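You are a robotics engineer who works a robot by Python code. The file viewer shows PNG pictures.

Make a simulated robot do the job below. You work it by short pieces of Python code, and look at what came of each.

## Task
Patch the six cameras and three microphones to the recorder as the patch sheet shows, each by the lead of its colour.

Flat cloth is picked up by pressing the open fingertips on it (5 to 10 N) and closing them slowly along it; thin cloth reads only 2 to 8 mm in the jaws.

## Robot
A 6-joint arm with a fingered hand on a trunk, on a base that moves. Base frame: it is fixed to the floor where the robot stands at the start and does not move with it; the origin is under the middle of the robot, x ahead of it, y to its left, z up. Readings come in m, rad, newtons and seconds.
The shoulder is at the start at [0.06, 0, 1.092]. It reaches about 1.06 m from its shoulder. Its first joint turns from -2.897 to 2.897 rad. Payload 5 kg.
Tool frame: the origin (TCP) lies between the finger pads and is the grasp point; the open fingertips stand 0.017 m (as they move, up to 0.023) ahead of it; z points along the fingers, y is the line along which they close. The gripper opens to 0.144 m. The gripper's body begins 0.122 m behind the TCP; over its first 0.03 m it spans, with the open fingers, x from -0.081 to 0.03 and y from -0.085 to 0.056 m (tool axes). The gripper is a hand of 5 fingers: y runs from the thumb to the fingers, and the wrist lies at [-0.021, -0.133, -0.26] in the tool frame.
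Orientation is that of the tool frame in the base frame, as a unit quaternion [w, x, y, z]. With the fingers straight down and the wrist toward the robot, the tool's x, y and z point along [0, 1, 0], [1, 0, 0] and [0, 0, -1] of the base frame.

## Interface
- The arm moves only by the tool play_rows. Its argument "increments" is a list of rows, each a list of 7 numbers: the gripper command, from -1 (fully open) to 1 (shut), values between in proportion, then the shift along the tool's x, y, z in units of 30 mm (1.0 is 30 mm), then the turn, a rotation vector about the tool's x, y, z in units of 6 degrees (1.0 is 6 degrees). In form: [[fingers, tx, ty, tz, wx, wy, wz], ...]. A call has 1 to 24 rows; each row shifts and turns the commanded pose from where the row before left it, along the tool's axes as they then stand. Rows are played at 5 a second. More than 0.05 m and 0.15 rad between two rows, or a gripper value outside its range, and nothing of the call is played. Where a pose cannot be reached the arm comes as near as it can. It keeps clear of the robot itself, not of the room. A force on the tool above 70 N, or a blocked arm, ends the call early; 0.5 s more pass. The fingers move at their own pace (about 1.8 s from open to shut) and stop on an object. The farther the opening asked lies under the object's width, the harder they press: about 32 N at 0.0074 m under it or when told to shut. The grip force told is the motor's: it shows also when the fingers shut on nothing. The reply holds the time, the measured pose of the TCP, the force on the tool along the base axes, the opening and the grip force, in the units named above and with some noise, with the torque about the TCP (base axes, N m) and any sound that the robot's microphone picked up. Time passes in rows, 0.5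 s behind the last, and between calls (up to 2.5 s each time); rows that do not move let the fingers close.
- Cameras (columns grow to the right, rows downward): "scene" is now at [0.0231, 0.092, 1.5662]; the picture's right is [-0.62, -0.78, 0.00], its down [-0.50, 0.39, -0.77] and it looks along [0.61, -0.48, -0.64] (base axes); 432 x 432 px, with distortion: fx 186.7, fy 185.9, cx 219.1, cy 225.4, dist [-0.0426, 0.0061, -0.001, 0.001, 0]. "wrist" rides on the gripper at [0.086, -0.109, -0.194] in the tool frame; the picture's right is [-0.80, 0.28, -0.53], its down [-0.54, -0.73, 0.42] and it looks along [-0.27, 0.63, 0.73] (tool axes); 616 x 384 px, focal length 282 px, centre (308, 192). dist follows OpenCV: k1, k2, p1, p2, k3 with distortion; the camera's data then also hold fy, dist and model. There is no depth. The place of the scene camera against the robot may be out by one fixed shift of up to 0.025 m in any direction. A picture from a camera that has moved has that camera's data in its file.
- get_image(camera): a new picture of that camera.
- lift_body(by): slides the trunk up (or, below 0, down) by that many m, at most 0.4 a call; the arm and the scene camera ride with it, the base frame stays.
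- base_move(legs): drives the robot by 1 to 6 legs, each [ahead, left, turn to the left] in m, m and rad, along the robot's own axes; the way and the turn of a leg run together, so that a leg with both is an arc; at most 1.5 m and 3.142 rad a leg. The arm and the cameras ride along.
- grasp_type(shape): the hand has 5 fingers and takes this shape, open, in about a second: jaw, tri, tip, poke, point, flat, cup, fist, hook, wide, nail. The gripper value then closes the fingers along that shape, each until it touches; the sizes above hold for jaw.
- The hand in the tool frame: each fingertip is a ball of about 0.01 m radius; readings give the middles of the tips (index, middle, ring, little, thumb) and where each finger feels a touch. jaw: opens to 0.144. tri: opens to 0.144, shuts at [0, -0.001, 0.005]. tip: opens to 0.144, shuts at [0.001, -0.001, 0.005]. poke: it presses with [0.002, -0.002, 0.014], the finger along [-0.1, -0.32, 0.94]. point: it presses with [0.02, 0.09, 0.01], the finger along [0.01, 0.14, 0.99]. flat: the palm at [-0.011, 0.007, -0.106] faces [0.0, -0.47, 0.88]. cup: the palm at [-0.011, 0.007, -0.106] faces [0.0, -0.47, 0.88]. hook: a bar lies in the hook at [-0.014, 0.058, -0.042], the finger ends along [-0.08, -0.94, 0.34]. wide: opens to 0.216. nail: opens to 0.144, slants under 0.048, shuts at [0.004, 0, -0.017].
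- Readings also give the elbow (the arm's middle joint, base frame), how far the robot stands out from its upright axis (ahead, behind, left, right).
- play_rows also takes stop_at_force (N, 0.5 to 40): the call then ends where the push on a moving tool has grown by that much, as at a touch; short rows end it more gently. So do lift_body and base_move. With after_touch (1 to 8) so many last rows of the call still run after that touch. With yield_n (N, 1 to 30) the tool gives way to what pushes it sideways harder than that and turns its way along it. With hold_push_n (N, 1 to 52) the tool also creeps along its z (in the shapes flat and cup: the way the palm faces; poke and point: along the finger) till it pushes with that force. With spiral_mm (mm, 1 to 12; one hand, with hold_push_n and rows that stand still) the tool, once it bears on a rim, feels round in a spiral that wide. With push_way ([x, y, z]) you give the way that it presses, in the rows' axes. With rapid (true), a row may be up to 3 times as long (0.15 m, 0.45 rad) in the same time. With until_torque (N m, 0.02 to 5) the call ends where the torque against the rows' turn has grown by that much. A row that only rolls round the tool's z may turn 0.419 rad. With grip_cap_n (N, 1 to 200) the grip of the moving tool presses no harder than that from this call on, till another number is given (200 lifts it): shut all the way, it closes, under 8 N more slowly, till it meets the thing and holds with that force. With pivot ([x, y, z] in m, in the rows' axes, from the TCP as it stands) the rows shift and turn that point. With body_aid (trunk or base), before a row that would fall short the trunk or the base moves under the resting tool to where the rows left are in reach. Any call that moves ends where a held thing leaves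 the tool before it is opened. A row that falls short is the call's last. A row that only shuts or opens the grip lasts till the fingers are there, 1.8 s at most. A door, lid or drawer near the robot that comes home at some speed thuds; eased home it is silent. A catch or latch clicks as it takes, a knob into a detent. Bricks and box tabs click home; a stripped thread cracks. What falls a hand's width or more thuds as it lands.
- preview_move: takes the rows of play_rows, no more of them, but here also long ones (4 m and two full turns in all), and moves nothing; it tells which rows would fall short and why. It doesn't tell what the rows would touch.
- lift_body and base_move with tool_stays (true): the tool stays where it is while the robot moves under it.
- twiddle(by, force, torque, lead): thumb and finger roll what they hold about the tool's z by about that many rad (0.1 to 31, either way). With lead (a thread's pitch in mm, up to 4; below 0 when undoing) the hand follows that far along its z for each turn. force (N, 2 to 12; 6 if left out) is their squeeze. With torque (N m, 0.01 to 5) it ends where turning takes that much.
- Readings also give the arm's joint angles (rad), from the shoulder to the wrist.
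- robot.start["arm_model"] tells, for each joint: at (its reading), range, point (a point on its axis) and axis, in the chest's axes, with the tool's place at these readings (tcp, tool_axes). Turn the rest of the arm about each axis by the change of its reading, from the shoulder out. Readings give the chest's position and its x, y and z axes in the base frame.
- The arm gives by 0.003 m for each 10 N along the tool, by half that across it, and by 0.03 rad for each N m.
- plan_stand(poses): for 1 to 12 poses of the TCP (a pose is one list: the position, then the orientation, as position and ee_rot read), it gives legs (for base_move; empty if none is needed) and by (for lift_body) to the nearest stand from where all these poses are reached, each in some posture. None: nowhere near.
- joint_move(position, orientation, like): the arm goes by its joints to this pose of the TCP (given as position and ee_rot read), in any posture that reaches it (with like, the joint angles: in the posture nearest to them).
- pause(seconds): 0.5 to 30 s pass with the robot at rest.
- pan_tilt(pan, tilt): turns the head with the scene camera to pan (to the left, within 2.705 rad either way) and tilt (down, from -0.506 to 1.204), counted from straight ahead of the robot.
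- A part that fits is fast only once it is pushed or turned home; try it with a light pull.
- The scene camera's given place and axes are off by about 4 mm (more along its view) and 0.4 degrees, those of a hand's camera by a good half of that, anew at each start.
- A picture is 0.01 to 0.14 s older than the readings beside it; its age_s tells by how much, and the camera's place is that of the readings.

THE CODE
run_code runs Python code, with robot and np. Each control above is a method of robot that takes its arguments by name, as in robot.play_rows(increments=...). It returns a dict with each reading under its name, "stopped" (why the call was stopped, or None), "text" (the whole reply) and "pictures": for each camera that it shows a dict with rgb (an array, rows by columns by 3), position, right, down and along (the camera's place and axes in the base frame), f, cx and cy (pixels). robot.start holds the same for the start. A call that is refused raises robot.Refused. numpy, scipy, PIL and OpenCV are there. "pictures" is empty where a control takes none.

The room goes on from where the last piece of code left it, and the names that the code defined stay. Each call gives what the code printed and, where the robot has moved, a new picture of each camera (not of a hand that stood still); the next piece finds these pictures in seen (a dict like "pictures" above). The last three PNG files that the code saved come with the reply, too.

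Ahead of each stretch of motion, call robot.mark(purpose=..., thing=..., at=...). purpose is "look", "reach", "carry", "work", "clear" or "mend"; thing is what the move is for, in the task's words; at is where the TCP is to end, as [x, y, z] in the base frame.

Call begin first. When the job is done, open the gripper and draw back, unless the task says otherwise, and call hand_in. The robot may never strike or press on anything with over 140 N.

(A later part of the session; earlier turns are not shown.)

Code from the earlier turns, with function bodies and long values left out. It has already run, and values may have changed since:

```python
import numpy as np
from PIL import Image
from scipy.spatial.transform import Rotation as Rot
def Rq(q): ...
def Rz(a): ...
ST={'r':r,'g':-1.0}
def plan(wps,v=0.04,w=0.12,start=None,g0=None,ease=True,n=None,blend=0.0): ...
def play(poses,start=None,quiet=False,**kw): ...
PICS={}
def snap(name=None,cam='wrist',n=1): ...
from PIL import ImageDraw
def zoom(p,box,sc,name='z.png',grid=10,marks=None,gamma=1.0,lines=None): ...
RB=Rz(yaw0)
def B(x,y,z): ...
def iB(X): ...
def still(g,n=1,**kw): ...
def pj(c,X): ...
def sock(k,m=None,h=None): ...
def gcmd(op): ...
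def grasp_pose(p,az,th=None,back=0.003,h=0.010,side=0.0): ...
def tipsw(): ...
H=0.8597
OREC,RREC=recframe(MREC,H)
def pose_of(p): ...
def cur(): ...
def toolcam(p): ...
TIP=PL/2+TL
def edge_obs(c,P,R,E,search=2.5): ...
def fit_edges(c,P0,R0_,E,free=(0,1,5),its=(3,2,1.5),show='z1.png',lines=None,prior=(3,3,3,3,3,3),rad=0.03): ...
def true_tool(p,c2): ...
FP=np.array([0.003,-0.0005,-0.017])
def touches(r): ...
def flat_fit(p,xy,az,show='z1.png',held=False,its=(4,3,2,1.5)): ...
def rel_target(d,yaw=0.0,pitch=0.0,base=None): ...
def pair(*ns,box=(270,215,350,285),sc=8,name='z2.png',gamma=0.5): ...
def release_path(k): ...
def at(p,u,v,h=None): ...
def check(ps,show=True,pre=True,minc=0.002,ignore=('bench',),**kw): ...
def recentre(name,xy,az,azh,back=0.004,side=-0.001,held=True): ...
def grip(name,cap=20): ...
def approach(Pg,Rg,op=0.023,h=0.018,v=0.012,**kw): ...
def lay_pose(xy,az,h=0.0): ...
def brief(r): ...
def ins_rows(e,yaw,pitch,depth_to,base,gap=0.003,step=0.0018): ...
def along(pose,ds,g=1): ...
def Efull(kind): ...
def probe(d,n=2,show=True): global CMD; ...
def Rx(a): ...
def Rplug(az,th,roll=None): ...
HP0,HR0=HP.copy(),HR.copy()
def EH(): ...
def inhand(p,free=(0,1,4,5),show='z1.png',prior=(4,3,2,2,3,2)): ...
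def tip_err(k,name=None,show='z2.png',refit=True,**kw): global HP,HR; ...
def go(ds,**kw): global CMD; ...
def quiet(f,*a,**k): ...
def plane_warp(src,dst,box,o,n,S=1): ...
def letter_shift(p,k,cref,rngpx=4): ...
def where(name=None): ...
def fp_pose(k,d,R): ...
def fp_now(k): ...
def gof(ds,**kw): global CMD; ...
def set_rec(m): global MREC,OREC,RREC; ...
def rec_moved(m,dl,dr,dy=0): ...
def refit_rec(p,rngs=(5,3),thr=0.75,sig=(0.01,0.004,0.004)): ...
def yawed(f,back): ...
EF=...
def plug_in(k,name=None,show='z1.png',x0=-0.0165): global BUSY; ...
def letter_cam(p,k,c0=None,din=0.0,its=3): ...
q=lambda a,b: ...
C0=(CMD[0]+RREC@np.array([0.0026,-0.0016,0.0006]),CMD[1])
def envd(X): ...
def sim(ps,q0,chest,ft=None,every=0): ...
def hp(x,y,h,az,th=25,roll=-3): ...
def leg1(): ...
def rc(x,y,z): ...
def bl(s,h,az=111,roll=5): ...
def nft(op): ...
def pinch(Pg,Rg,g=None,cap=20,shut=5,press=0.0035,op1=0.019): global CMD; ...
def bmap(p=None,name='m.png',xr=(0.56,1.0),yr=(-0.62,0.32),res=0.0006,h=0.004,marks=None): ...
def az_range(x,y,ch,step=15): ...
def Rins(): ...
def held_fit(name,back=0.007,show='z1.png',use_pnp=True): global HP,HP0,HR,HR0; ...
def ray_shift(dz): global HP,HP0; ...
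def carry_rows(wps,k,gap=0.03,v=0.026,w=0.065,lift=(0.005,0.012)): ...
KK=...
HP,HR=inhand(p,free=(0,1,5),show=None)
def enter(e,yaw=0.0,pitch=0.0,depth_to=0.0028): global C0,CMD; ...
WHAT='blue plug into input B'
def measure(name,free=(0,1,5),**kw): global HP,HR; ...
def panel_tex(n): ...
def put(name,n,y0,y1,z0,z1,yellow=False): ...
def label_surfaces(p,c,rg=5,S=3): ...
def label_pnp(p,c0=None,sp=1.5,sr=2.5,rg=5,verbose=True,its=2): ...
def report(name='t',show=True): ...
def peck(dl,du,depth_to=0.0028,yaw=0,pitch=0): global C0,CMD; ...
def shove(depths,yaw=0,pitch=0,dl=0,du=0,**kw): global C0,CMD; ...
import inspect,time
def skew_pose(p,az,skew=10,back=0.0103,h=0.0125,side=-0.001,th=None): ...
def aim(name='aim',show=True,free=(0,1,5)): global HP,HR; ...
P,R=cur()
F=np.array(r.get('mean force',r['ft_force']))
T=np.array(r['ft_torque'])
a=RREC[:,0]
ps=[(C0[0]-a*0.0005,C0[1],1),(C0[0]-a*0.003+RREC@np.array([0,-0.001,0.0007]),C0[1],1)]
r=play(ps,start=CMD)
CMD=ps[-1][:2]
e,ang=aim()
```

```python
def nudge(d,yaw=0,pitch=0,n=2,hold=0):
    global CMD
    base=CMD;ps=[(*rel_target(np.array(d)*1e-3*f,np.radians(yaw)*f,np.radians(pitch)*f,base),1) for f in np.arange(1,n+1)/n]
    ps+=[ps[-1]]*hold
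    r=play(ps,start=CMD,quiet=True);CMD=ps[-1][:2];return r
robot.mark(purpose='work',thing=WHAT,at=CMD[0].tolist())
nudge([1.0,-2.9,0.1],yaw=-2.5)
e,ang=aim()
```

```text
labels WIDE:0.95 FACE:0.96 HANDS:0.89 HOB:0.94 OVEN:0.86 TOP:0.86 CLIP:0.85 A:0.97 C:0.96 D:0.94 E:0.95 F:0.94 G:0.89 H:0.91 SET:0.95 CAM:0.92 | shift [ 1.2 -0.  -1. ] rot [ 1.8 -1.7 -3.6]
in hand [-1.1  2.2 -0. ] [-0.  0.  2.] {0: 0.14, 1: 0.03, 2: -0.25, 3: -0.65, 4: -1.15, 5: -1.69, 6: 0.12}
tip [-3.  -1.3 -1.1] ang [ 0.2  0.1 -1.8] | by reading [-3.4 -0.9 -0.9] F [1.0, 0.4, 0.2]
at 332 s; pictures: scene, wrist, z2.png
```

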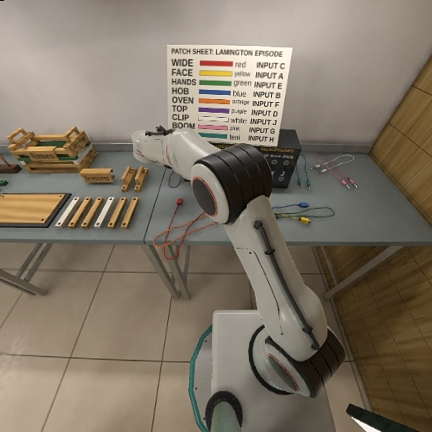

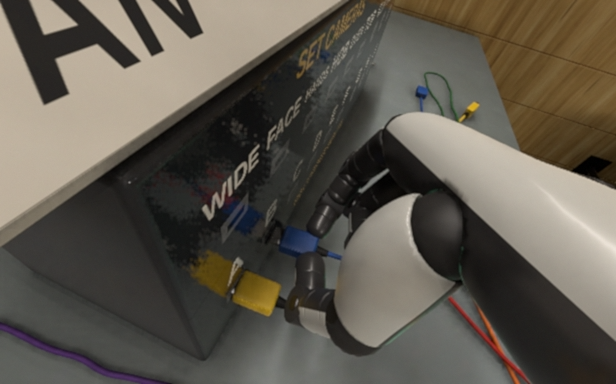

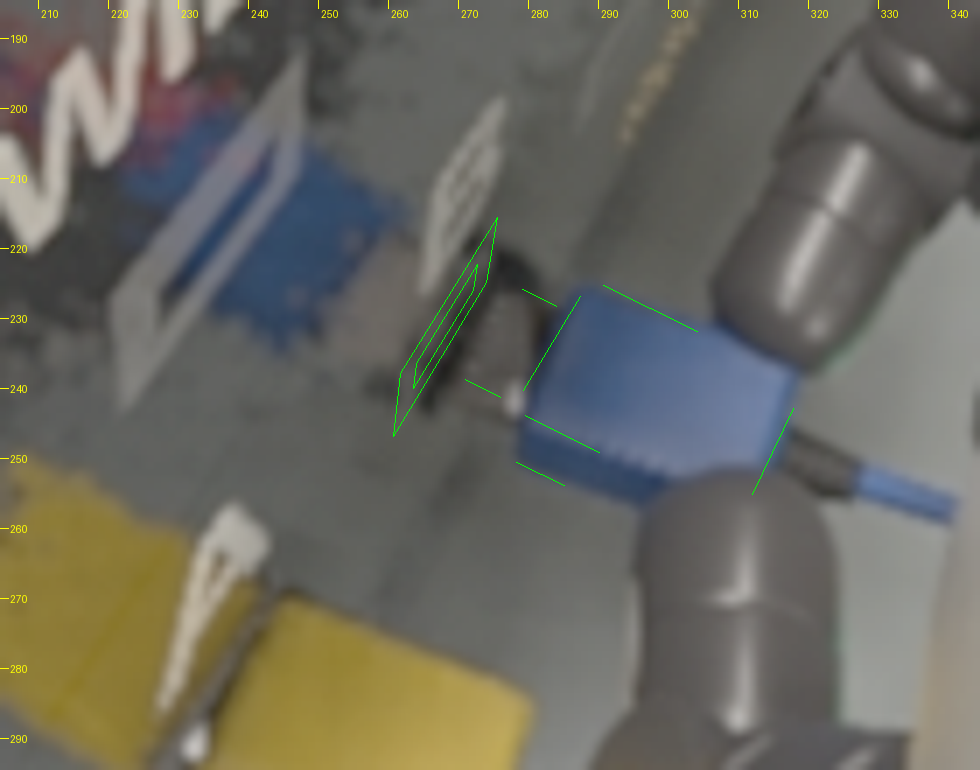

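```python
print(EH()); print(EF)
```

```text
[((12, -9.7, 5.75), (0, -9.7, 5.75), 10), ((13.6, -7, 5.75), (13.6, 7, 5.75), 9), ((-13.6, -6, 5.75), (-13.6, 6, 5.75), 7), ((12, 9.7, 5.75), (3, 9.7, 5.75), 7), ((16, -6.7, 2.2), (20.5, -6.7, 2.2), 4), ((16, 7, 2.2), (20.5, 7, 2.2), 4), ((12, 9.0, -5.75), (6, 9.0, -5.75), 5)]
[((12, -9.7, 5.75), (-12, -9.7, 5.75), 14), ((13.6, -7, 5.75), (13.6, 7, 5.75), 9), ((-13.6, -8, 5.75), (-13.6, 8, 5.75), 9), ((12, 9.0, -5.75), (-12, 9.0, -5.75), 12)]
at 332 s; pictures: none, as the robot has not moved
```

```python
def edge_score(c,P,R,E):
    O=edge_obs(c,P,R,E,1.5)
    if not O: return 0
    X=np.array([o[1] for o in O]);U=np.array([o[2] for o in O]);N=np.array([o[3] for o in O]);Wt=np.array([o[4] for o in O])
    r_=((pj(c,P+X@R.T)-U)*N).sum(1);return float((np.sqrt(Wt)*np.exp(-0.5*(r_/0.35)**2)).sum())
def inhand2(p,free=(0,1,5),yaws=(-4,0,4,8),base=None,E=None):
    c=toolcam(p);Pb,Rb=base or (HP0,HR0);best=[];E=E or EH()
    for y in yaws:
        R=Rb@Rz(np.radians(y));piv=Pb-Rb[:,0]*0.010;P=piv+R[:,0]*0.010
        Pn,Rn,info=fit_edges(c,P,R,E,free=free,show=None,its=(3,2,1.5,1.2),prior=(4,3,2,2,3,5))
        best.append((edge_score(c,Pn,Rn,E),Pn,Rn,info))
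    best.sort(key=lambda b:-b[0]);s,Pn,Rn,info=best[0]
    print('in hand',np.round(HR0.T@(Pn-HP0)*1000,1),np.round(np.degrees(Rot.from_matrix(HR0.T@Rn).as_rotvec()),1),info,'score',[round(b[0],1) for b in best])
    return Pn,Rn
def aim(name='aim',show=True,free=(0,1,5),p=None,fit=True):
    """tip error (in,left,up) from one wrist picture; also refits the plug in the hand"""
    global HP,HR
    p=p or snap(name,n=8)
    if fit: HP,HR=inhand2(p,free)
    r=ST['r'];Pw,Rw=cur();P2,R2=np.array(r['position']),Rq(r['ee_rot'])
    c=label_pnp(p,verbose=False);Pt,Rt=true_tool(p,c);e=RREC.T@(Pt+Rt@(HP+HR[:,0]*TIP)-sock(KK));ang=np.degrees(Rot.from_matrix(RREC.T@Rt@HR).as_rotvec())
    t=HP+HR[:,0]*TIP;er=RREC.T@((P2+R2@t+Pw+Rw@t)/2-sock(KK))
    print('tip',np.round(e*1000,1),'ang',np.round(ang,1),'| by reading',np.round(er*1000,1),'| by cmd',np.round(RREC.T@(CMD[0]+CMD[1]@t-sock(KK))*1000,1),'F',np.round(RREC.T@np.array(r.get('mean force',r['ft_force'])),1),'op',r['opening'])
    if show:
        X=sock(KK);q=lambda a,b:pj(c,X+RREC@np.array([0,a,b]))[0]
        sl=[[q(-a,-b),q(a,-b),q(a,b),q(-a,b),q(-a,-b)] for a,b in((.0074,.0027),(.0117,.0068))]
        zoom(c,(225,195,345,315),7,'z2.png',gamma=0.55,lines=sl+[pj(c,Pt+(HP+np.array([e_[0],e_[1]])*1e-3@HR.T)@Rt.T) for e_ in EH()])
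    return e,ang
t0=time.time()
for fr in ((0,1,4,5),(0,1,2,3,4,5)): inhand2(PICS['aim'],fr)
for i in range(3): e,ang=aim()
print(time.time()-t0)
```

```text
in hand [-1.6  1.6  0. ] [-0.5  6.6  3.6] {0: 0.05, 1: 0.07, 2: -0.15, 3: -0.41, 4: -0.57, 5: 0.4, 6: 0.52} score [21.2, 20.7, 12.6, 9.8]
in hand [-1.3 -0.1 -2.2] [-4.2  8.2  3.6] {0: -0.02, 1: -0.01, 2: -0.1, 3: -0.02, 4: -0.5, 5: 0.21, 6: 0.02} score [25.4, 25.4, 15.1, 13.7]
in hand [-1.2  1.9  0. ] [ 0.  -0.   6.1] {0: 0.04, 1: 0.18, 2: -0.11, 3: -0.4, 4: -0.21, 5: 0.61, 6: 0.53} score [21.0, 20.2, 19.9, 17.2]
tip [-3.1  0.1 -1.1] ang [0.2 0.1 2.3] | by reading [-3.4  0.4 -0.9] | by cmd [-1.9  0.3 -1.3] F [0.8 0.8 0.2] op 0.0148
in hand [-1.2  2.   0. ] [-0.   0.   4.4] {0: 0.06, 1: 0.13, 2: -0.07, 3: -0.45, 4: -0.21, 5: 0.45, 6: 0.39} score [19.9, 19.9, 19.5, 9.8]
tip [-3.1 -0.5 -1.1] ang [0.2 0.1 0.5] | by reading [-3.5 -0.2 -0.9] | by cmd [-1.9 -0.2 -1.3] F [0.8 0.8 0.2] op 0.0148
in hand [-1.1  1.9  0. ] [ 0.  -0.   6.4] {0: 0.03, 1: 0.22, 2: -0.15, 3: -0.38, 4: -0.02, 5: 0.54, 6: 0.55} score [20.8, 20.8, 20.3, 16.6]
tip [-3.   0.2 -1.1] ang [0.2 0.1 2.6] | by reading [-3.4  0.5 -0.9] | by cmd [-1.8  0.5 -1.3] F [0.8 0.8 0.2] op 0.0148
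14.355088710784912
at 332 s; pictures: z2.png
```

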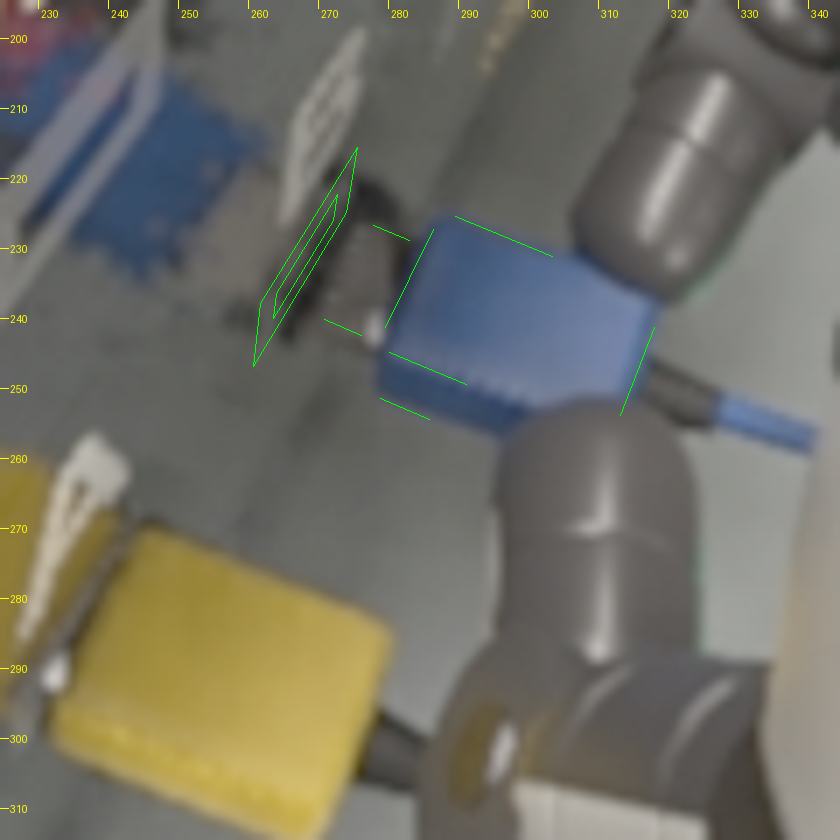

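```python
E2=[((12,-9.7,5.75),(0,-9.7,5.75),10),((13.6,-7,5.75),(13.6,7,5.75),9),((-13.6,-6,5.75),(-13.6,4,5.75),7),
    ((12,9.0,-5.75),(0,9.0,-5.75),9),((13.8,9.3,3.0),(13.8,9.3,-4),5),((-16,-3.0,1.6),(-23,-2.4,1.3),6),((-17,3.0,-1.6),(-23,2.4,-1.3),6),((12,9.7,5.75),(1,9.7,5.75),8),((-24.8,-1,0.5),(-24.8,1,-0.5),2)]
def calibE(p,P,R,E=E2):
    """shift each model edge so that it lies on the edge seen in the reference picture"""
    c=toolcam(p);E=[(np.array(a,float),np.array(b,float),n) for a,b,n in E]
    for s_ in (2.0,1.5):
        O=edge_obs(c,P,R,E,s_)
        for i,(a,b,n) in enumerate(E):
            o=[x for x in O if x[0]==i]
            if len(o)<2: continue
            d=(b-a)/np.linalg.norm(b-a);ray=R.T@(P+R@(a+b)/2e3-c['position']);m=np.cross(d,ray);m/=np.linalg.norm(m)
            t=np.array([(x[1]*1e3-a)@d/np.linalg.norm(b-a) for x in o]);X=np.array([x[1] for x in o]);U=np.array([x[2] for x in o]);N=np.array([x[3] for x in o])
            r_=((U-pj(c,P+X@R.T))*N).sum(1);k=((pj(c,P+(X+m*1e-3)@R.T)-pj(c,P+X@R.T))*N).sum(1)
            s=np.median(r_/k);E[i]=(a+m*s,b+m*s,n)
    return E
ER_=calibE(PICS['rb3'],HP0,HR0)
print([np.round(a-np.array(e_[0]),1).tolist() for (a,b,n),e_ in zip(ER_,E2)])
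ims=[]
for nm in ('rb3','aim'):
    for fr in ((0,1,5),(0,1,4,5),(0,1,2,3,4,5)): Pn,Rn=inhand2(PICS[nm],fr,E=ER_,yaws=(0,6))
    c=toolcam(PICS[nm]);ims.append(zoom(c,(262,212,345,270),9,None,gamma=0.55,lines=[pj(c,Pn+np.array([e_[0],e_[1]])*1e-3@Rn.T) for e_ in ER_]))
im=Image.new('RGB',(ims[0].width*2,ims[0].height));[im.paste(i_,(k*ims[0].width,0)) for k,i_ in enumerate(ims)];im.save('z1.png')
pair('rb3','aim',box=(262,212,345,270),sc=9)
```

```text
[[0.0, -0.0, 0.0], [0.0, 0.0, 0.0], [0.1, 0.0, 0.0], [0.0, -0.4, 0.2], [-0.8, -0.3, 0.0], [-0.0, -0.2, 0.1], [0.1, -1.0, 0.6], [0.0, 0.1, -0.1], [0.7, -0.0, -0.0]]
in hand [ 0.  -0.1  0. ] [-0.   0.   0.9] {0: 0.05, 1: 0.02, 2: 0.07, 3: 0.01, 4: -0.04, 5: -0.3, 6: 0.17, 7: 0.0, 8: -0.13} score [44.4, 44.4]
in hand [ 0.1 -0.1  0. ] [ 0.1 -1.4  1.6] {0: 0.04, 1: 0.05, 2: 0.01, 3: 0.03, 4: -0.0, 5: -0.29, 6: 0.24, 7: -0.01, 8: -0.03} score [44.9, 44.8]
in hand [ 0.1 -0.1 -0. ] [ 0.1 -1.   1.5] {0: 0.05, 1: 0.02, 2: 0.05, 3: 0.02, 4: 0.01, 5: -0.27, 6: 0.18, 7: -0.03, 8: -0.03} score [44.8, 44.8]
in hand [-0.6  1.4  0. ] [ 0.  -0.  10.7] {0: -0.01, 1: 0.43, 2: -0.22, 3: 0.06, 4: -0.22, 5: 0.16, 6: -0.45, 7: -0.08, 8: 0.43} score [34.9, 34.9]
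in hand [-0.9  1.4  0. ] [-0.2  4.5  7.7] {0: 0.02, 1: 0.4, 2: -0.12, 3: 0.06, 4: -0.19, 5: 0.21, 6: -0.74, 7: -0.13, 8: -0.11} score [36.0, 35.9]
in hand [-0.9  1.1 -0.5] [-0.8  4.9  7.4] {0: 0.02, 1: 0.37, 2: -0.1, 3: -0.01, 4: -0.27, 5: 0.21, 6: -0.74, 7: -0.04, 8: -0.08} score [36.2, 36.1]
at 332 s; pictures: z1.png, z2.png
```

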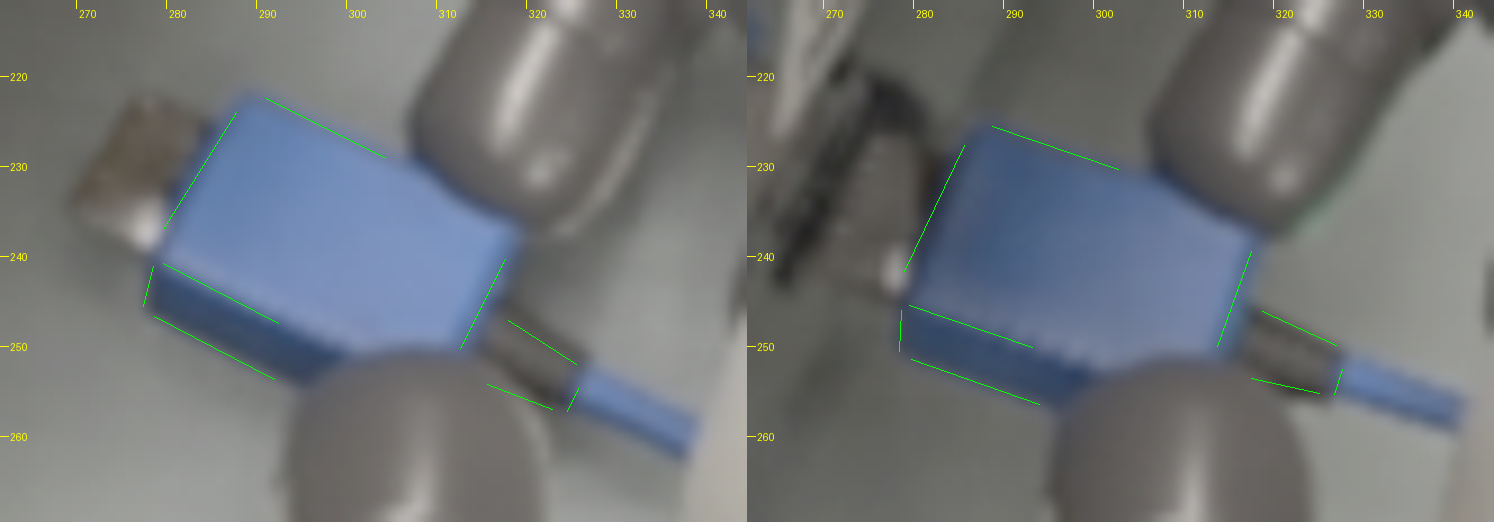

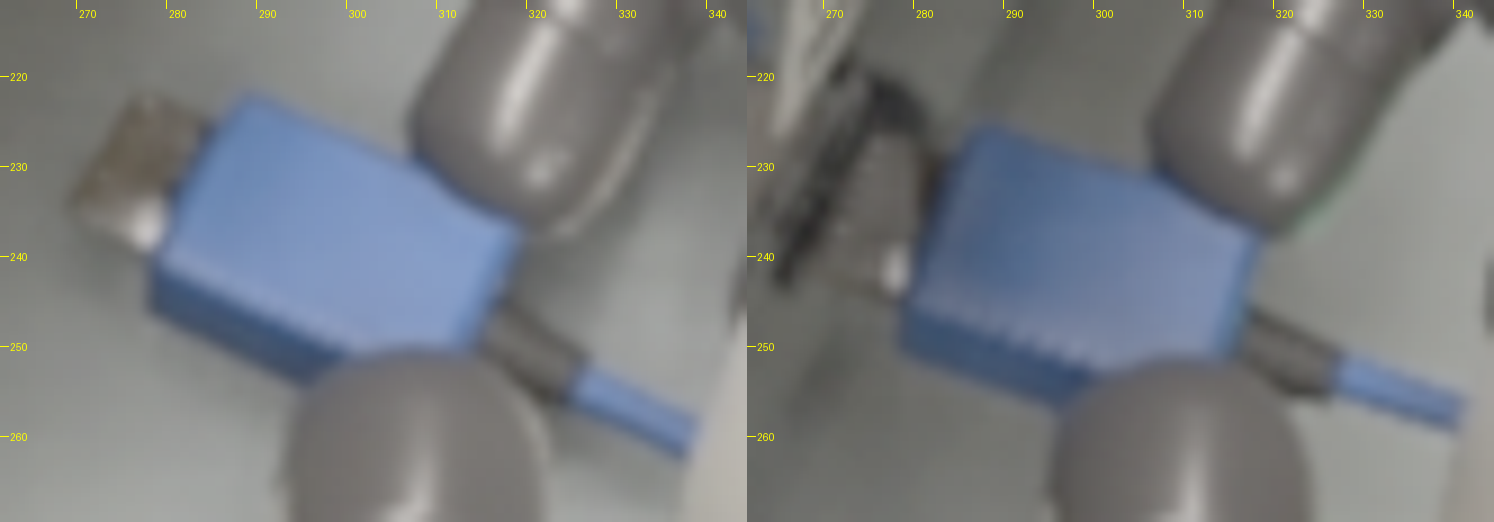

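```python
HP,HR=inhand2(PICS['aim'],(0,1,4,5),E=ER_,yaws=(0,6))
e,ang=aim(fit=False,show=False)
def probe(name='t',show=True):
    """light touch: force, tip depth with the plug fixed in the hand, slip"""
    r=ST['r'];F=RREC.T@np.array(r.get('mean force',r['ft_force']));p=snap(name,n=6)
    Pn,Rn,info=fit_edges(toolcam(p),HP,HR,ER_,free=(0,1,5),show=None,its=(3,2,1.5),prior=(6,)*6)
    c=label_pnp(p,verbose=False);Pt,Rt=true_tool(p,c);e=RREC.T@(Pt+Rt@(Pn+Rn[:,0]*TIP)-sock(KK))*1000
    print('F',np.round(F,1),'tip',np.round(e,1),'FP',np.round(RREC.T@(Pt+Rt@FP-sock(KK))*1000,1),'| slip',np.round(HR.T@(Pn-HP)*1000,1),round(np.degrees(Rot.from_matrix(HR.T@Rn).as_rotvec()[2]),1),'thumb x',r['fingertips'][4][0],'T',np.round(RREC.T@np.array(r['ft_torque']),2),[l for l in r['text'].split('\n') if 'heard' in l],(r['stopped'] or '')[:30])
    if show:
        X=sock(KK);q=lambda a,b:pj(c,X+RREC@np.array([0,a,b]))[0]
        zoom(p,(235,200,345,320),7,'z1.png',gamma=0.45,marks=[q(a,0) for a in(-.0074,.0074)])
    return dict(F=F,e=e)
report=probe
o=enter(e,yaw=np.radians(-2),pitch=np.radians(-4),depth_to=0.002)
```

```text
in hand [-0.9  1.4  0. ] [-0.2  4.5  7.7] {0: 0.02, 1: 0.4, 2: -0.12, 3: 0.06, 4: -0.19, 5: 0.21, 6: -0.74, 7: -0.13, 8: -0.11} score [36.0, 35.9]
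tip [-3.   0.2 -2.9] ang [0.1 4.6 3.9] | by reading [-3.3  0.6 -2.7] | by cmd [-1.8  0.5 -3.1] F [0.8 0.8 0.2] op 0.0148
F [-4.  -0.2 -0.1] tip [0.8 2.  0.6] FP [-33.   -1.3   7.1] | slip [-0.7  0.7  0. ] 2.9 thumb x 0.0008 T [ 0.02 -0.04  0.06] []
at 334 s; pictures: scene, wrist, z1.png
```

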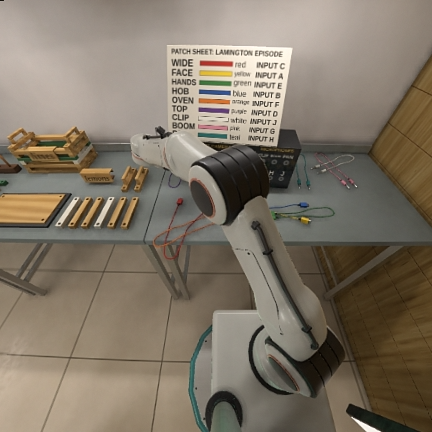

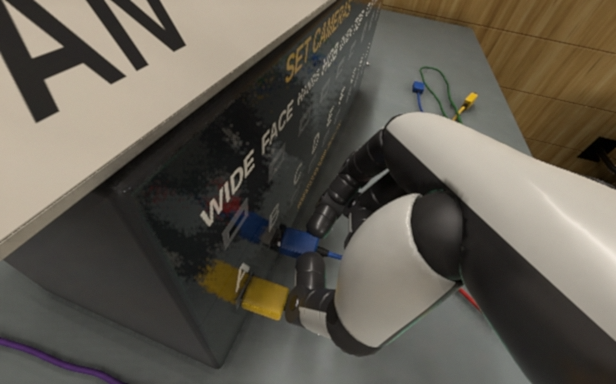

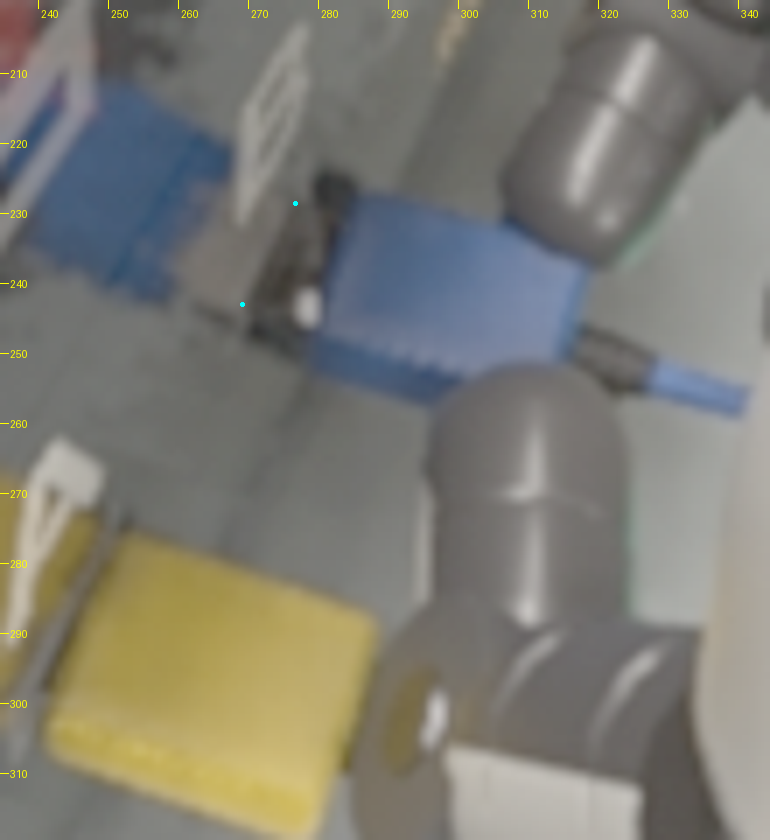

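```python
ns=['w0','w3','w5','w6','w7','w8','w9','w10','w11','w12','w13','w14']
im=Image.new('RGB',(4*420,3*384));d=ImageDraw.Draw(im)
for i,n in enumerate(ns):
    im.paste(Image.fromarray(PICS[n]['rgb'][:,150:570]),((i%4)*420,(i//4)*384));d.text(((i%4)*420+5,(i//4)*384+5),n,fill=(255,255,0))
im.save('m.png')
```

```text
at 334 s; pictures: m.png
```

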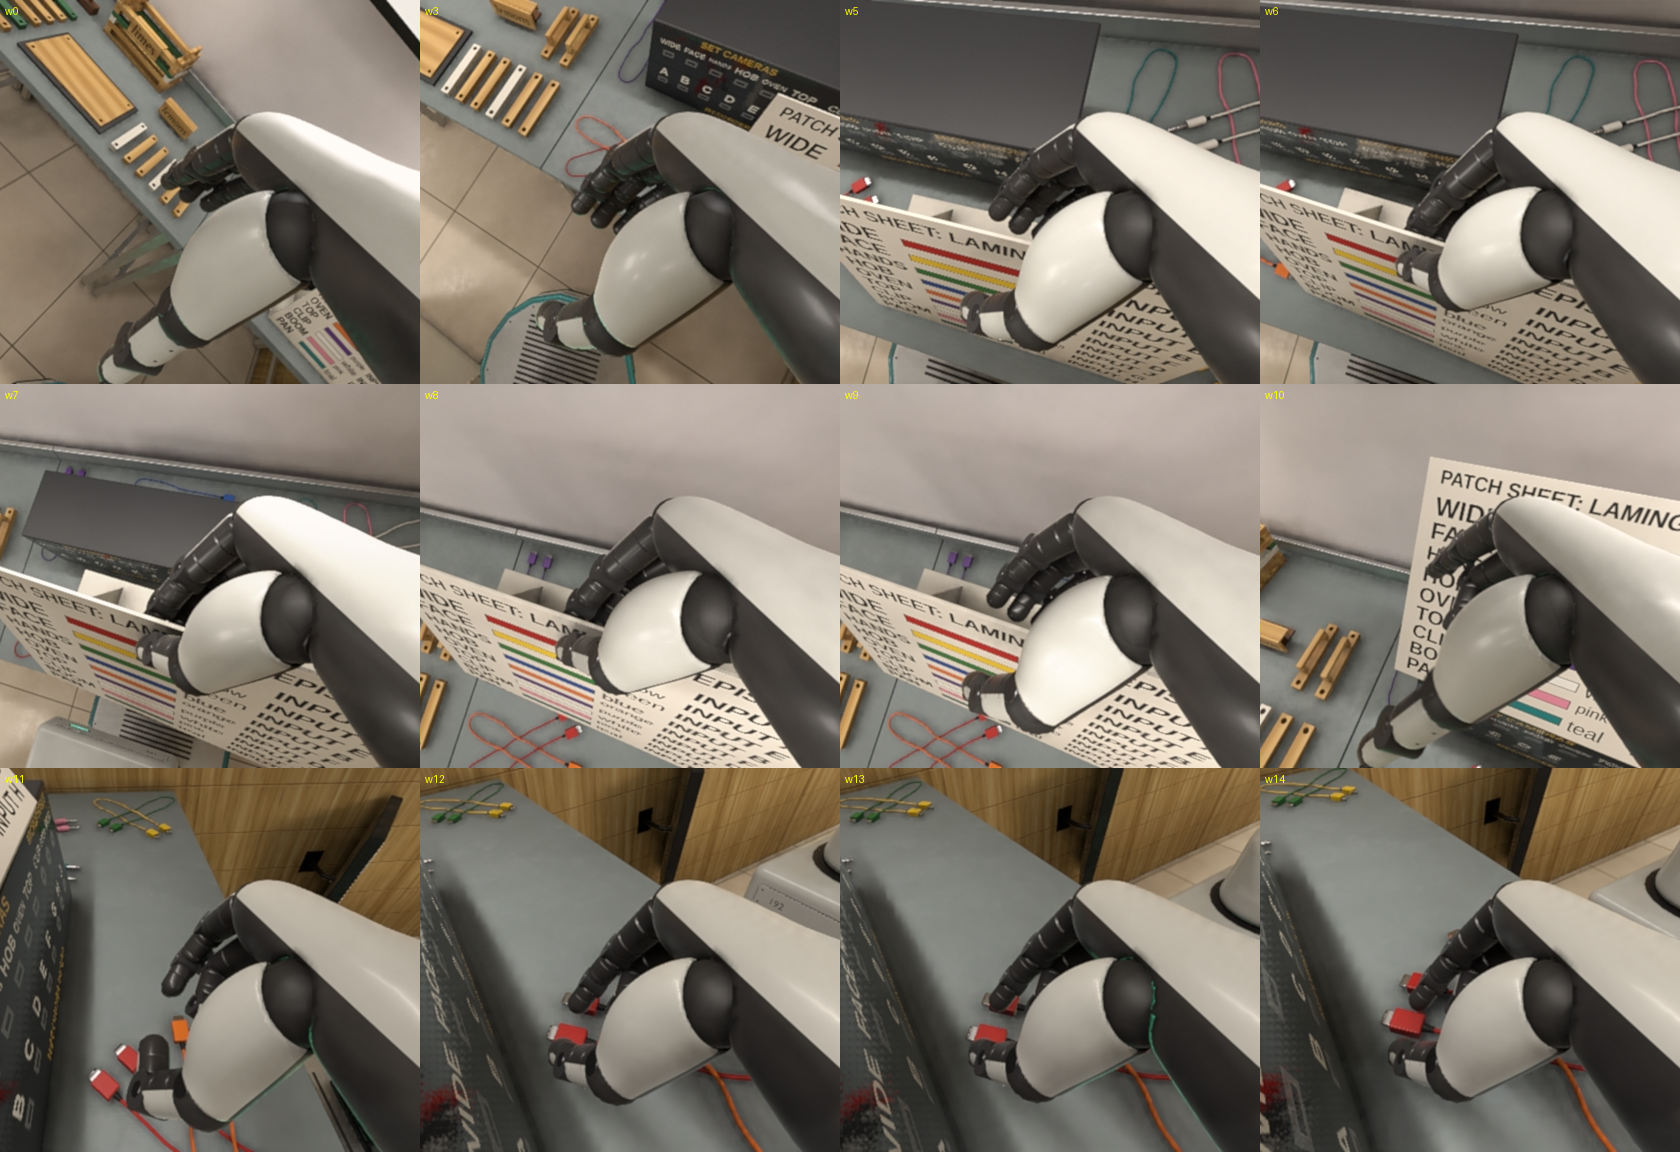

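```python
ns=['w13','w14','w15','w16','w17','w18','w19','w20','w21','w22','w23','w24']
im=Image.new('RGB',(4*440,3*440));d=ImageDraw.Draw(im)
for i,n in enumerate(ns):
    p=PICS[n];im.paste(zoom(p,(250,195,360,305),4,None,gamma=0.6,grid=0),((i%4)*440,(i//4)*440));P,R=pose_of(p);d.text(((i%4)*440+5,(i//4)*440+5),n+str(np.round(iB(P)-[0,0,H],4)),fill=(255,255,0))
    print(n,np.round(iB(P)-[0,0,H],4),np.round((RB.T@R)[2],2))
im.save('m.png')
```

```text
w13 [0.8555 0.0436 0.0444] [ 0.62  0.   -0.79]
w14 [0.8574 0.0444 0.0194] [ 0.61 -0.   -0.79]
w15 [0.8574 0.0443 0.0192] [ 0.61 -0.   -0.79]
w16 [0.8531 0.042  0.0423] [ 0.61 -0.   -0.79]
w17 [0.8686 0.0251 0.0593] [ 0.61  0.   -0.79]
w18 [0.8678 0.0246 0.0592] [ 0.61  0.   -0.79]
w19 [0.889  0.0314 0.0158] [ 0.48 -0.   -0.88]
w20 [ 0.89    0.0314 -0.0003] [ 0.49  0.01 -0.87]
w21 [0.8917 0.0315 0.0019] [ 0.49  0.01 -0.87]
w22 [0.8911 0.0313 0.0014] [ 0.49  0.01 -0.87]
w23 [0.853  0.0769 0.002 ] [ 0.43 -0.   -0.9 ]
w24 [ 0.8561  0.0774 -0.0037] [ 0.43  0.   -0.91]
at 334 s; pictures: m.png
```

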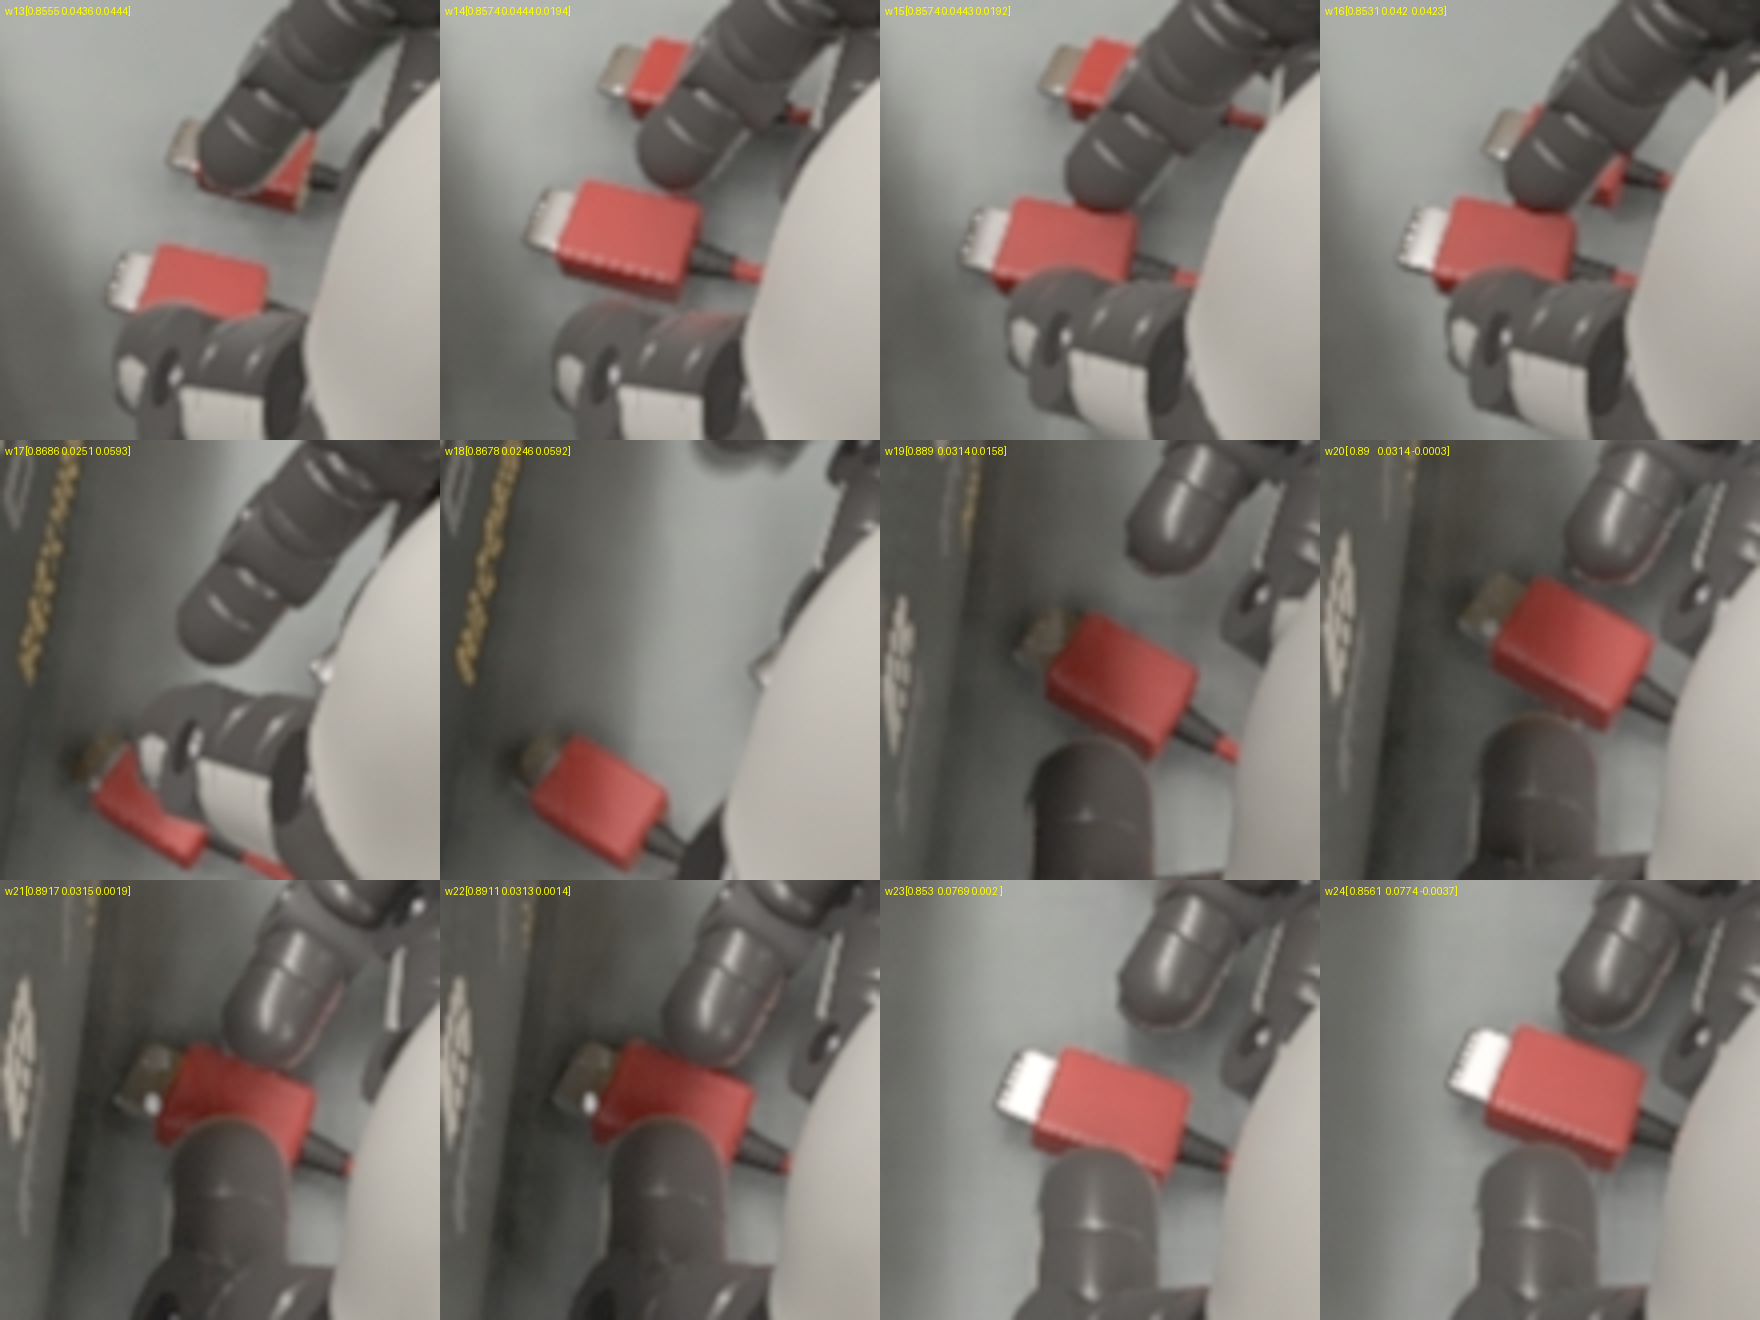

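```python
HP,HR=inhand2(PICS['t'],(0,1,4,5),E=ER_,yaws=(6,11))
a=RREC[:,0]
Rl=RB@Rz(np.radians(-6))@RB.T@Rplug(0,np.radians(25));Pl=B(0.872,-0.02,H+0.0125)-Rl@FP
ps=[(CMD[0]-a*0.004,CMD[1],1)]
ps+=plan([(CMD[0]-a*0.018+[0,0,0.003],CMD[1],1),(Pl+[0,0,0.03]+B(0,0.012,0),Rl,1),(Pl+[0,0,0.010],Rl,1)],v=0.018,w=0.05,start=ps[-1][:2],g0=1,blend=1.0)
if check(ps):
    robot.mark(purpose='mend',thing='blue lead: lay plug down to change the pinch',at=Pl.tolist())
    r=play(ps,start=CMD);CMD=ps[-1][:2]
    ps=[(Pl+[0,0,h],Rl,1) for h in (0.006,0.003,0.001,-0.001)]
    r=play(ps,start=CMD,stop_at_force=3);CMD=ps[-1][:2] if not r['stopped'] else cur()
    g=gcmd(0.032)
    ps=[(CMD[0],CMD[1],g),(CMD[0]+[0,0,0.004],CMD[1],g)]
    r=play(ps,start=CMD);CMD=ps[-1][:2]
    p=snap('rb4',n=3);pr,azr=flat_fit(p,iB(CMD[0]+CMD[1]@HP)[:2],np.radians(-6),held=True)
```

```text
in hand [-1.7  1.9  0. ] [-0.9  9.3  7.9] {0: 0.04, 1: 0.47, 2: -0.1, 3: 0.02, 4: -0.17, 5: 0.07, 6: -0.59, 7: -0.07, 8: -0.41} score [32.4, 31.8]
10 rows; ikerr 0.0 max dq 0.05 end q [-0.56  0.52  1.62 -1.29  1.56  2.27] {'bench': (0.011, 9), 'rec': (0.023, 0), 'sheet': (0.039, 9)}
t:335.9 | position:[0.8315, -0.2777, 0.8662] | ft_force:[1.5, -0.1, -0.5] | ft_torque:[-0.01, 0.01, -0.03] | opening:0.0148 | finger_force:20.0 | joint angles:[-0.564, 0.51, 0.0, 1.632, -1.283, 1.55, 2.285] | stopped:  | ['touch: [[0.002, 0.0113, -0.0136], -, -, -, [-0.0008, -0.0086, -0.0156]]']
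t:337.4 | position:[0.8311, -0.2803, 0.8591] | ft_force:[-0.4, -1.8, 5.2] | ft_torque:[0.01, 0.05, 0.01] | opening:0.0145 | finger_force:19.6 | joint angles:[-0.562, 0.518, 0.0, 1.635, -1.281, 1.536, 2.299] | stopped: stopped in row 4: the force on the tool changed by as much as was aske | ['touch: [[-0.0005, 0.0115, -0.0102], -, -, -, [-0.0022, -0.0084, -0.0095]]']
t:340.1 | position:[0.8299, -0.279, 0.8618] | ft_force:[-0.8, 0.3, 0.1] | ft_torque:[-0.01, -0.02, -0.02] | opening:0.0323 | finger_force:0.1 | joint angles:[-0.564, 0.515, 0.0, 1.635, -1.283, 1.543, 2.293] | stopped:  | []
plug [ 0.8845 -0.0197  0.8657] -4.6 {0: 0.01, 1: 0.29, 2: -0.36, 3: -0.35, 4: -0.52, 5: -0.05}
at 340 s; pictures: scene, wrist, z1.png
```

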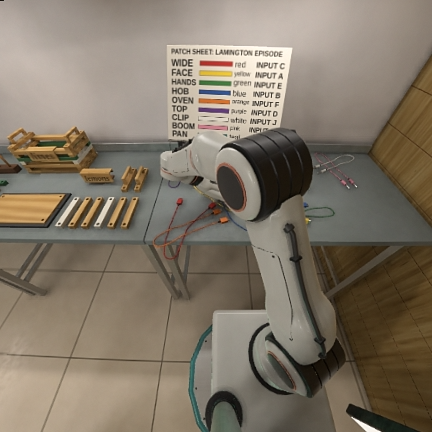

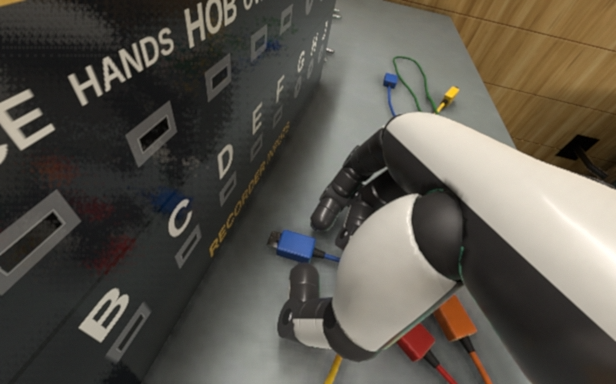

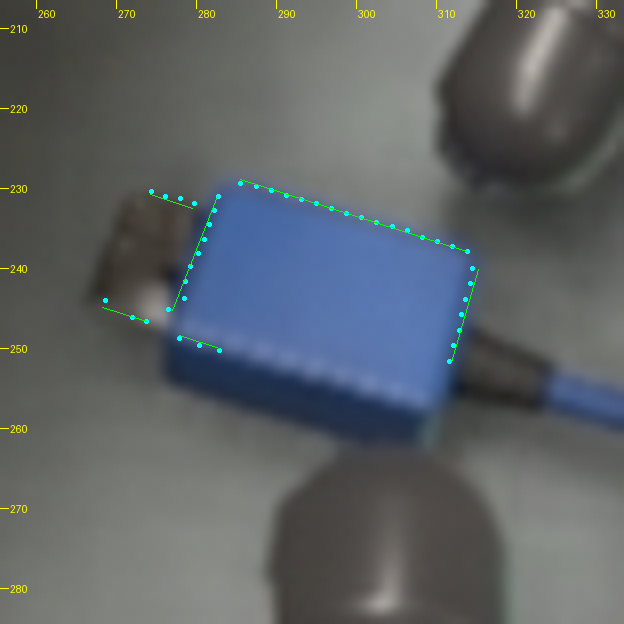

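```python
FP_NAIL=FP.copy();FP=np.array([0.001,-0.001,0.005]);TH=np.radians(30);ROLL=0.0
Pg,Rg=grasp_pose(pr,azr,back=0.005,h=0.010)
Ph=Pg+[0,0,0.022]
ps=plan([(CMD[0]+[0,0,0.010],CMD[1],ST['g']),(Ph,Rg,gcmd(0.05))],v=0.012,w=0.05,start=CMD)
print(iB(Ph)-iB(CMD[0]))
if check(ps):
    robot.mark(purpose='mend',thing='blue lead: regrip with the fingertip pinch',at=Pg.tolist())
    r=play(ps,start=CMD);CMD=ps[-1][:2]
    r=robot.grasp_type(shape='tip');ST['r']=r;ST['g']=-1;print(r['fingertips'],r['opening'],r['ft_force'])
    r=still(gcmd(0.032),1);print(r['fingertips'])
    p=snap('tp1',n=3);pr,azr=flat_fit(p,pr,azr,held=True)
    Image.fromarray(p['rgb']).resize((1232,768),Image.BICUBIC).save('w.png')
    print(tipsw()-[0,0,H])
```

```text
[-0.0000329   0.00165802  0.03314414]
5 rows; ikerr 0.0 max dq 0.04 end q [-0.57  0.42  1.7  -1.29  1.48  2.37] {'bench': (0.012, 0), 'rec': (0.044, 0), 'sheet': (0.041, 0)}
t:341.5 | position:[0.831, -0.2784, 0.893] | ft_force:[0.0, -0.6, 0.0] | ft_torque:[0.02, -0.02, -0.03] | opening:0.0503 | finger_force:0.0 | joint angles:[-0.569, 0.417, 0.0, 1.709, -1.29, 1.471, 2.37] | stopped:  | []
[[0.0001, 0.0789, 0.0051], [-0.0123, -0.005, -0.0673], [-0.0347, -0.0102, -0.0778], [-0.0515, -0.0114, -0.0879], [0.0011, -0.0818, 0.0031]] 0.1339 [0.4, -0.1, -0.2]
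t:344.8 | position:[0.831, -0.2784, 0.8929] | ft_force:[-0.8, 0.4, 0.5] | mean force:[-0.15, -0.15, 0.0] | ft_torque:[0.0, -0.02, 0.0] | opening:0.0315 | finger_force:0.0 | joint angles:[-0.569, 0.417, 0.0, 1.709, -1.29, 1.473, 2.37] | stopped:  | []
[[-0.0003, 0.0242, 0.0049], [-0.0122, -0.0051, -0.0677], [-0.0356, -0.0106, -0.079], [-0.0515, -0.0114, -0.0879], [0.0004, -0.0258, 0.0046]]
plug [ 0.8833 -0.0187  0.8657] -4.7 {0: -0.01, 1: 0.35, 2: -0.14, 3: -0.26, 4: -0.34, 5: -0.06}
[[ 0.8758 -0.0427  0.0289]
 [ 0.8804  0.0071  0.0296]]
at 345 s; pictures: scene, wrist, z1.png, w.png
```

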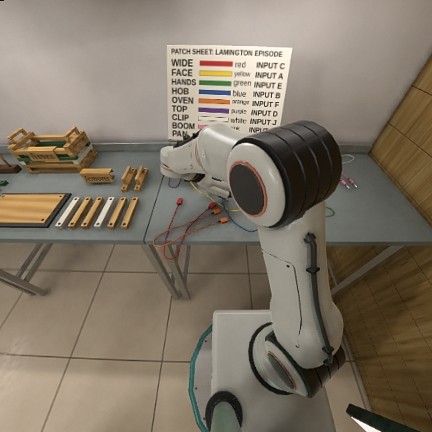

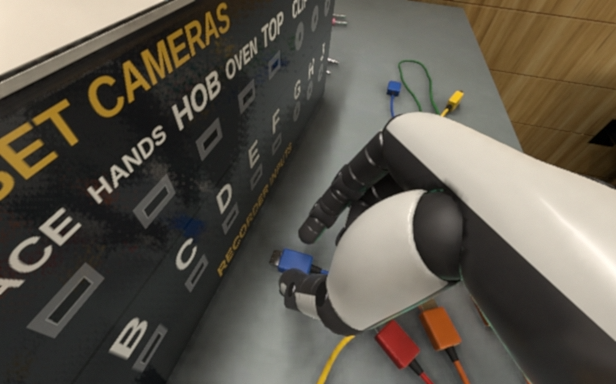

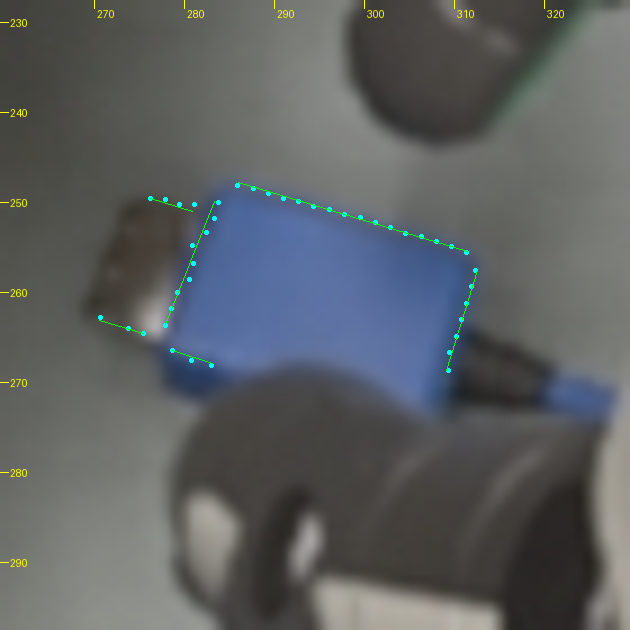

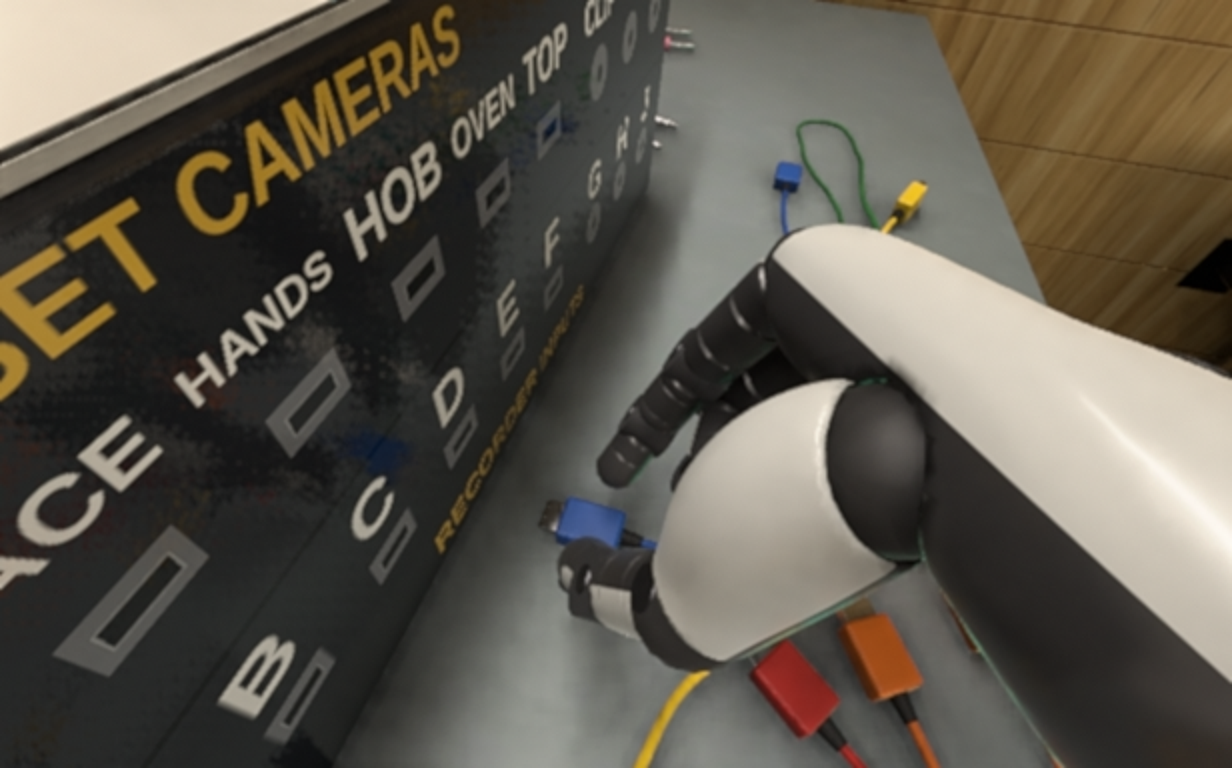

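```python
FP=np.array([0.0,-0.0008,0.0048])
Pg,Rg=grasp_pose(pr,azr,back=0.003,h=0.010)
g1=gcmd(0.027)
ps=[(Pg+[0,0,h],Rg,g1) for h in (0.015,0.009,0.005,0.002,0,-0.002,-0.004)]
r=play(ps,start=CMD,stop_at_force=3,grip_cap_n=20);CMD=ps[-1][:2] if not r['stopped'] else cur()
touches(r);print(tipsw()-[0,0,H],iB(CMD[0]+CMD[1]@FP)-[0,0,H])
p=snap('tp2',n=3);pr2,azr2=flat_fit(p,pr,azr,held=True)
u=np.array([np.cos(azr2),np.sin(azr2),0]);l=np.array([-u[1],u[0],0])
print('tips in plug frame',np.round((tipsw()-pr2)@np.stack([u,l,[0,0,1]],1)*1000,1))
```

```text
t:346.2 | position:[0.833, -0.2792, 0.8775] | ft_force:[0.2, 0.5, 0.9] | ft_torque:[0.03, -0.02, -0.03] | opening:0.028 | finger_force:0.0 | joint angles:[-0.569, 0.44, 0.0, 1.716, -1.288, 1.447, 2.405] | stopped: stopped in row 4: the force on the tool changed by as much as was aske | ['touch: [-, -, -, -, [-0.0084, -0.0264, 0.0164]]']
touch world [None, None, None, None, [0.8814, 0.0057, -0.0006]]
[[ 0.8799 -0.0423  0.0152]
 [ 0.8834  0.0056  0.0154]] [ 0.88069916 -0.01870353  0.0138337 ]
plug [ 0.8847 -0.02    0.8657] -4.9 {0: -0.04, 1: 0.13, 2: -0.38, 3: -0.17, 4: -0.38, 5: -0.06}
tips in plug frame [[ -2.9 -22.6   9.2]
 [ -3.5  25.4   9.4]]
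at 346 s; pictures: scene, wrist, z1.png
```

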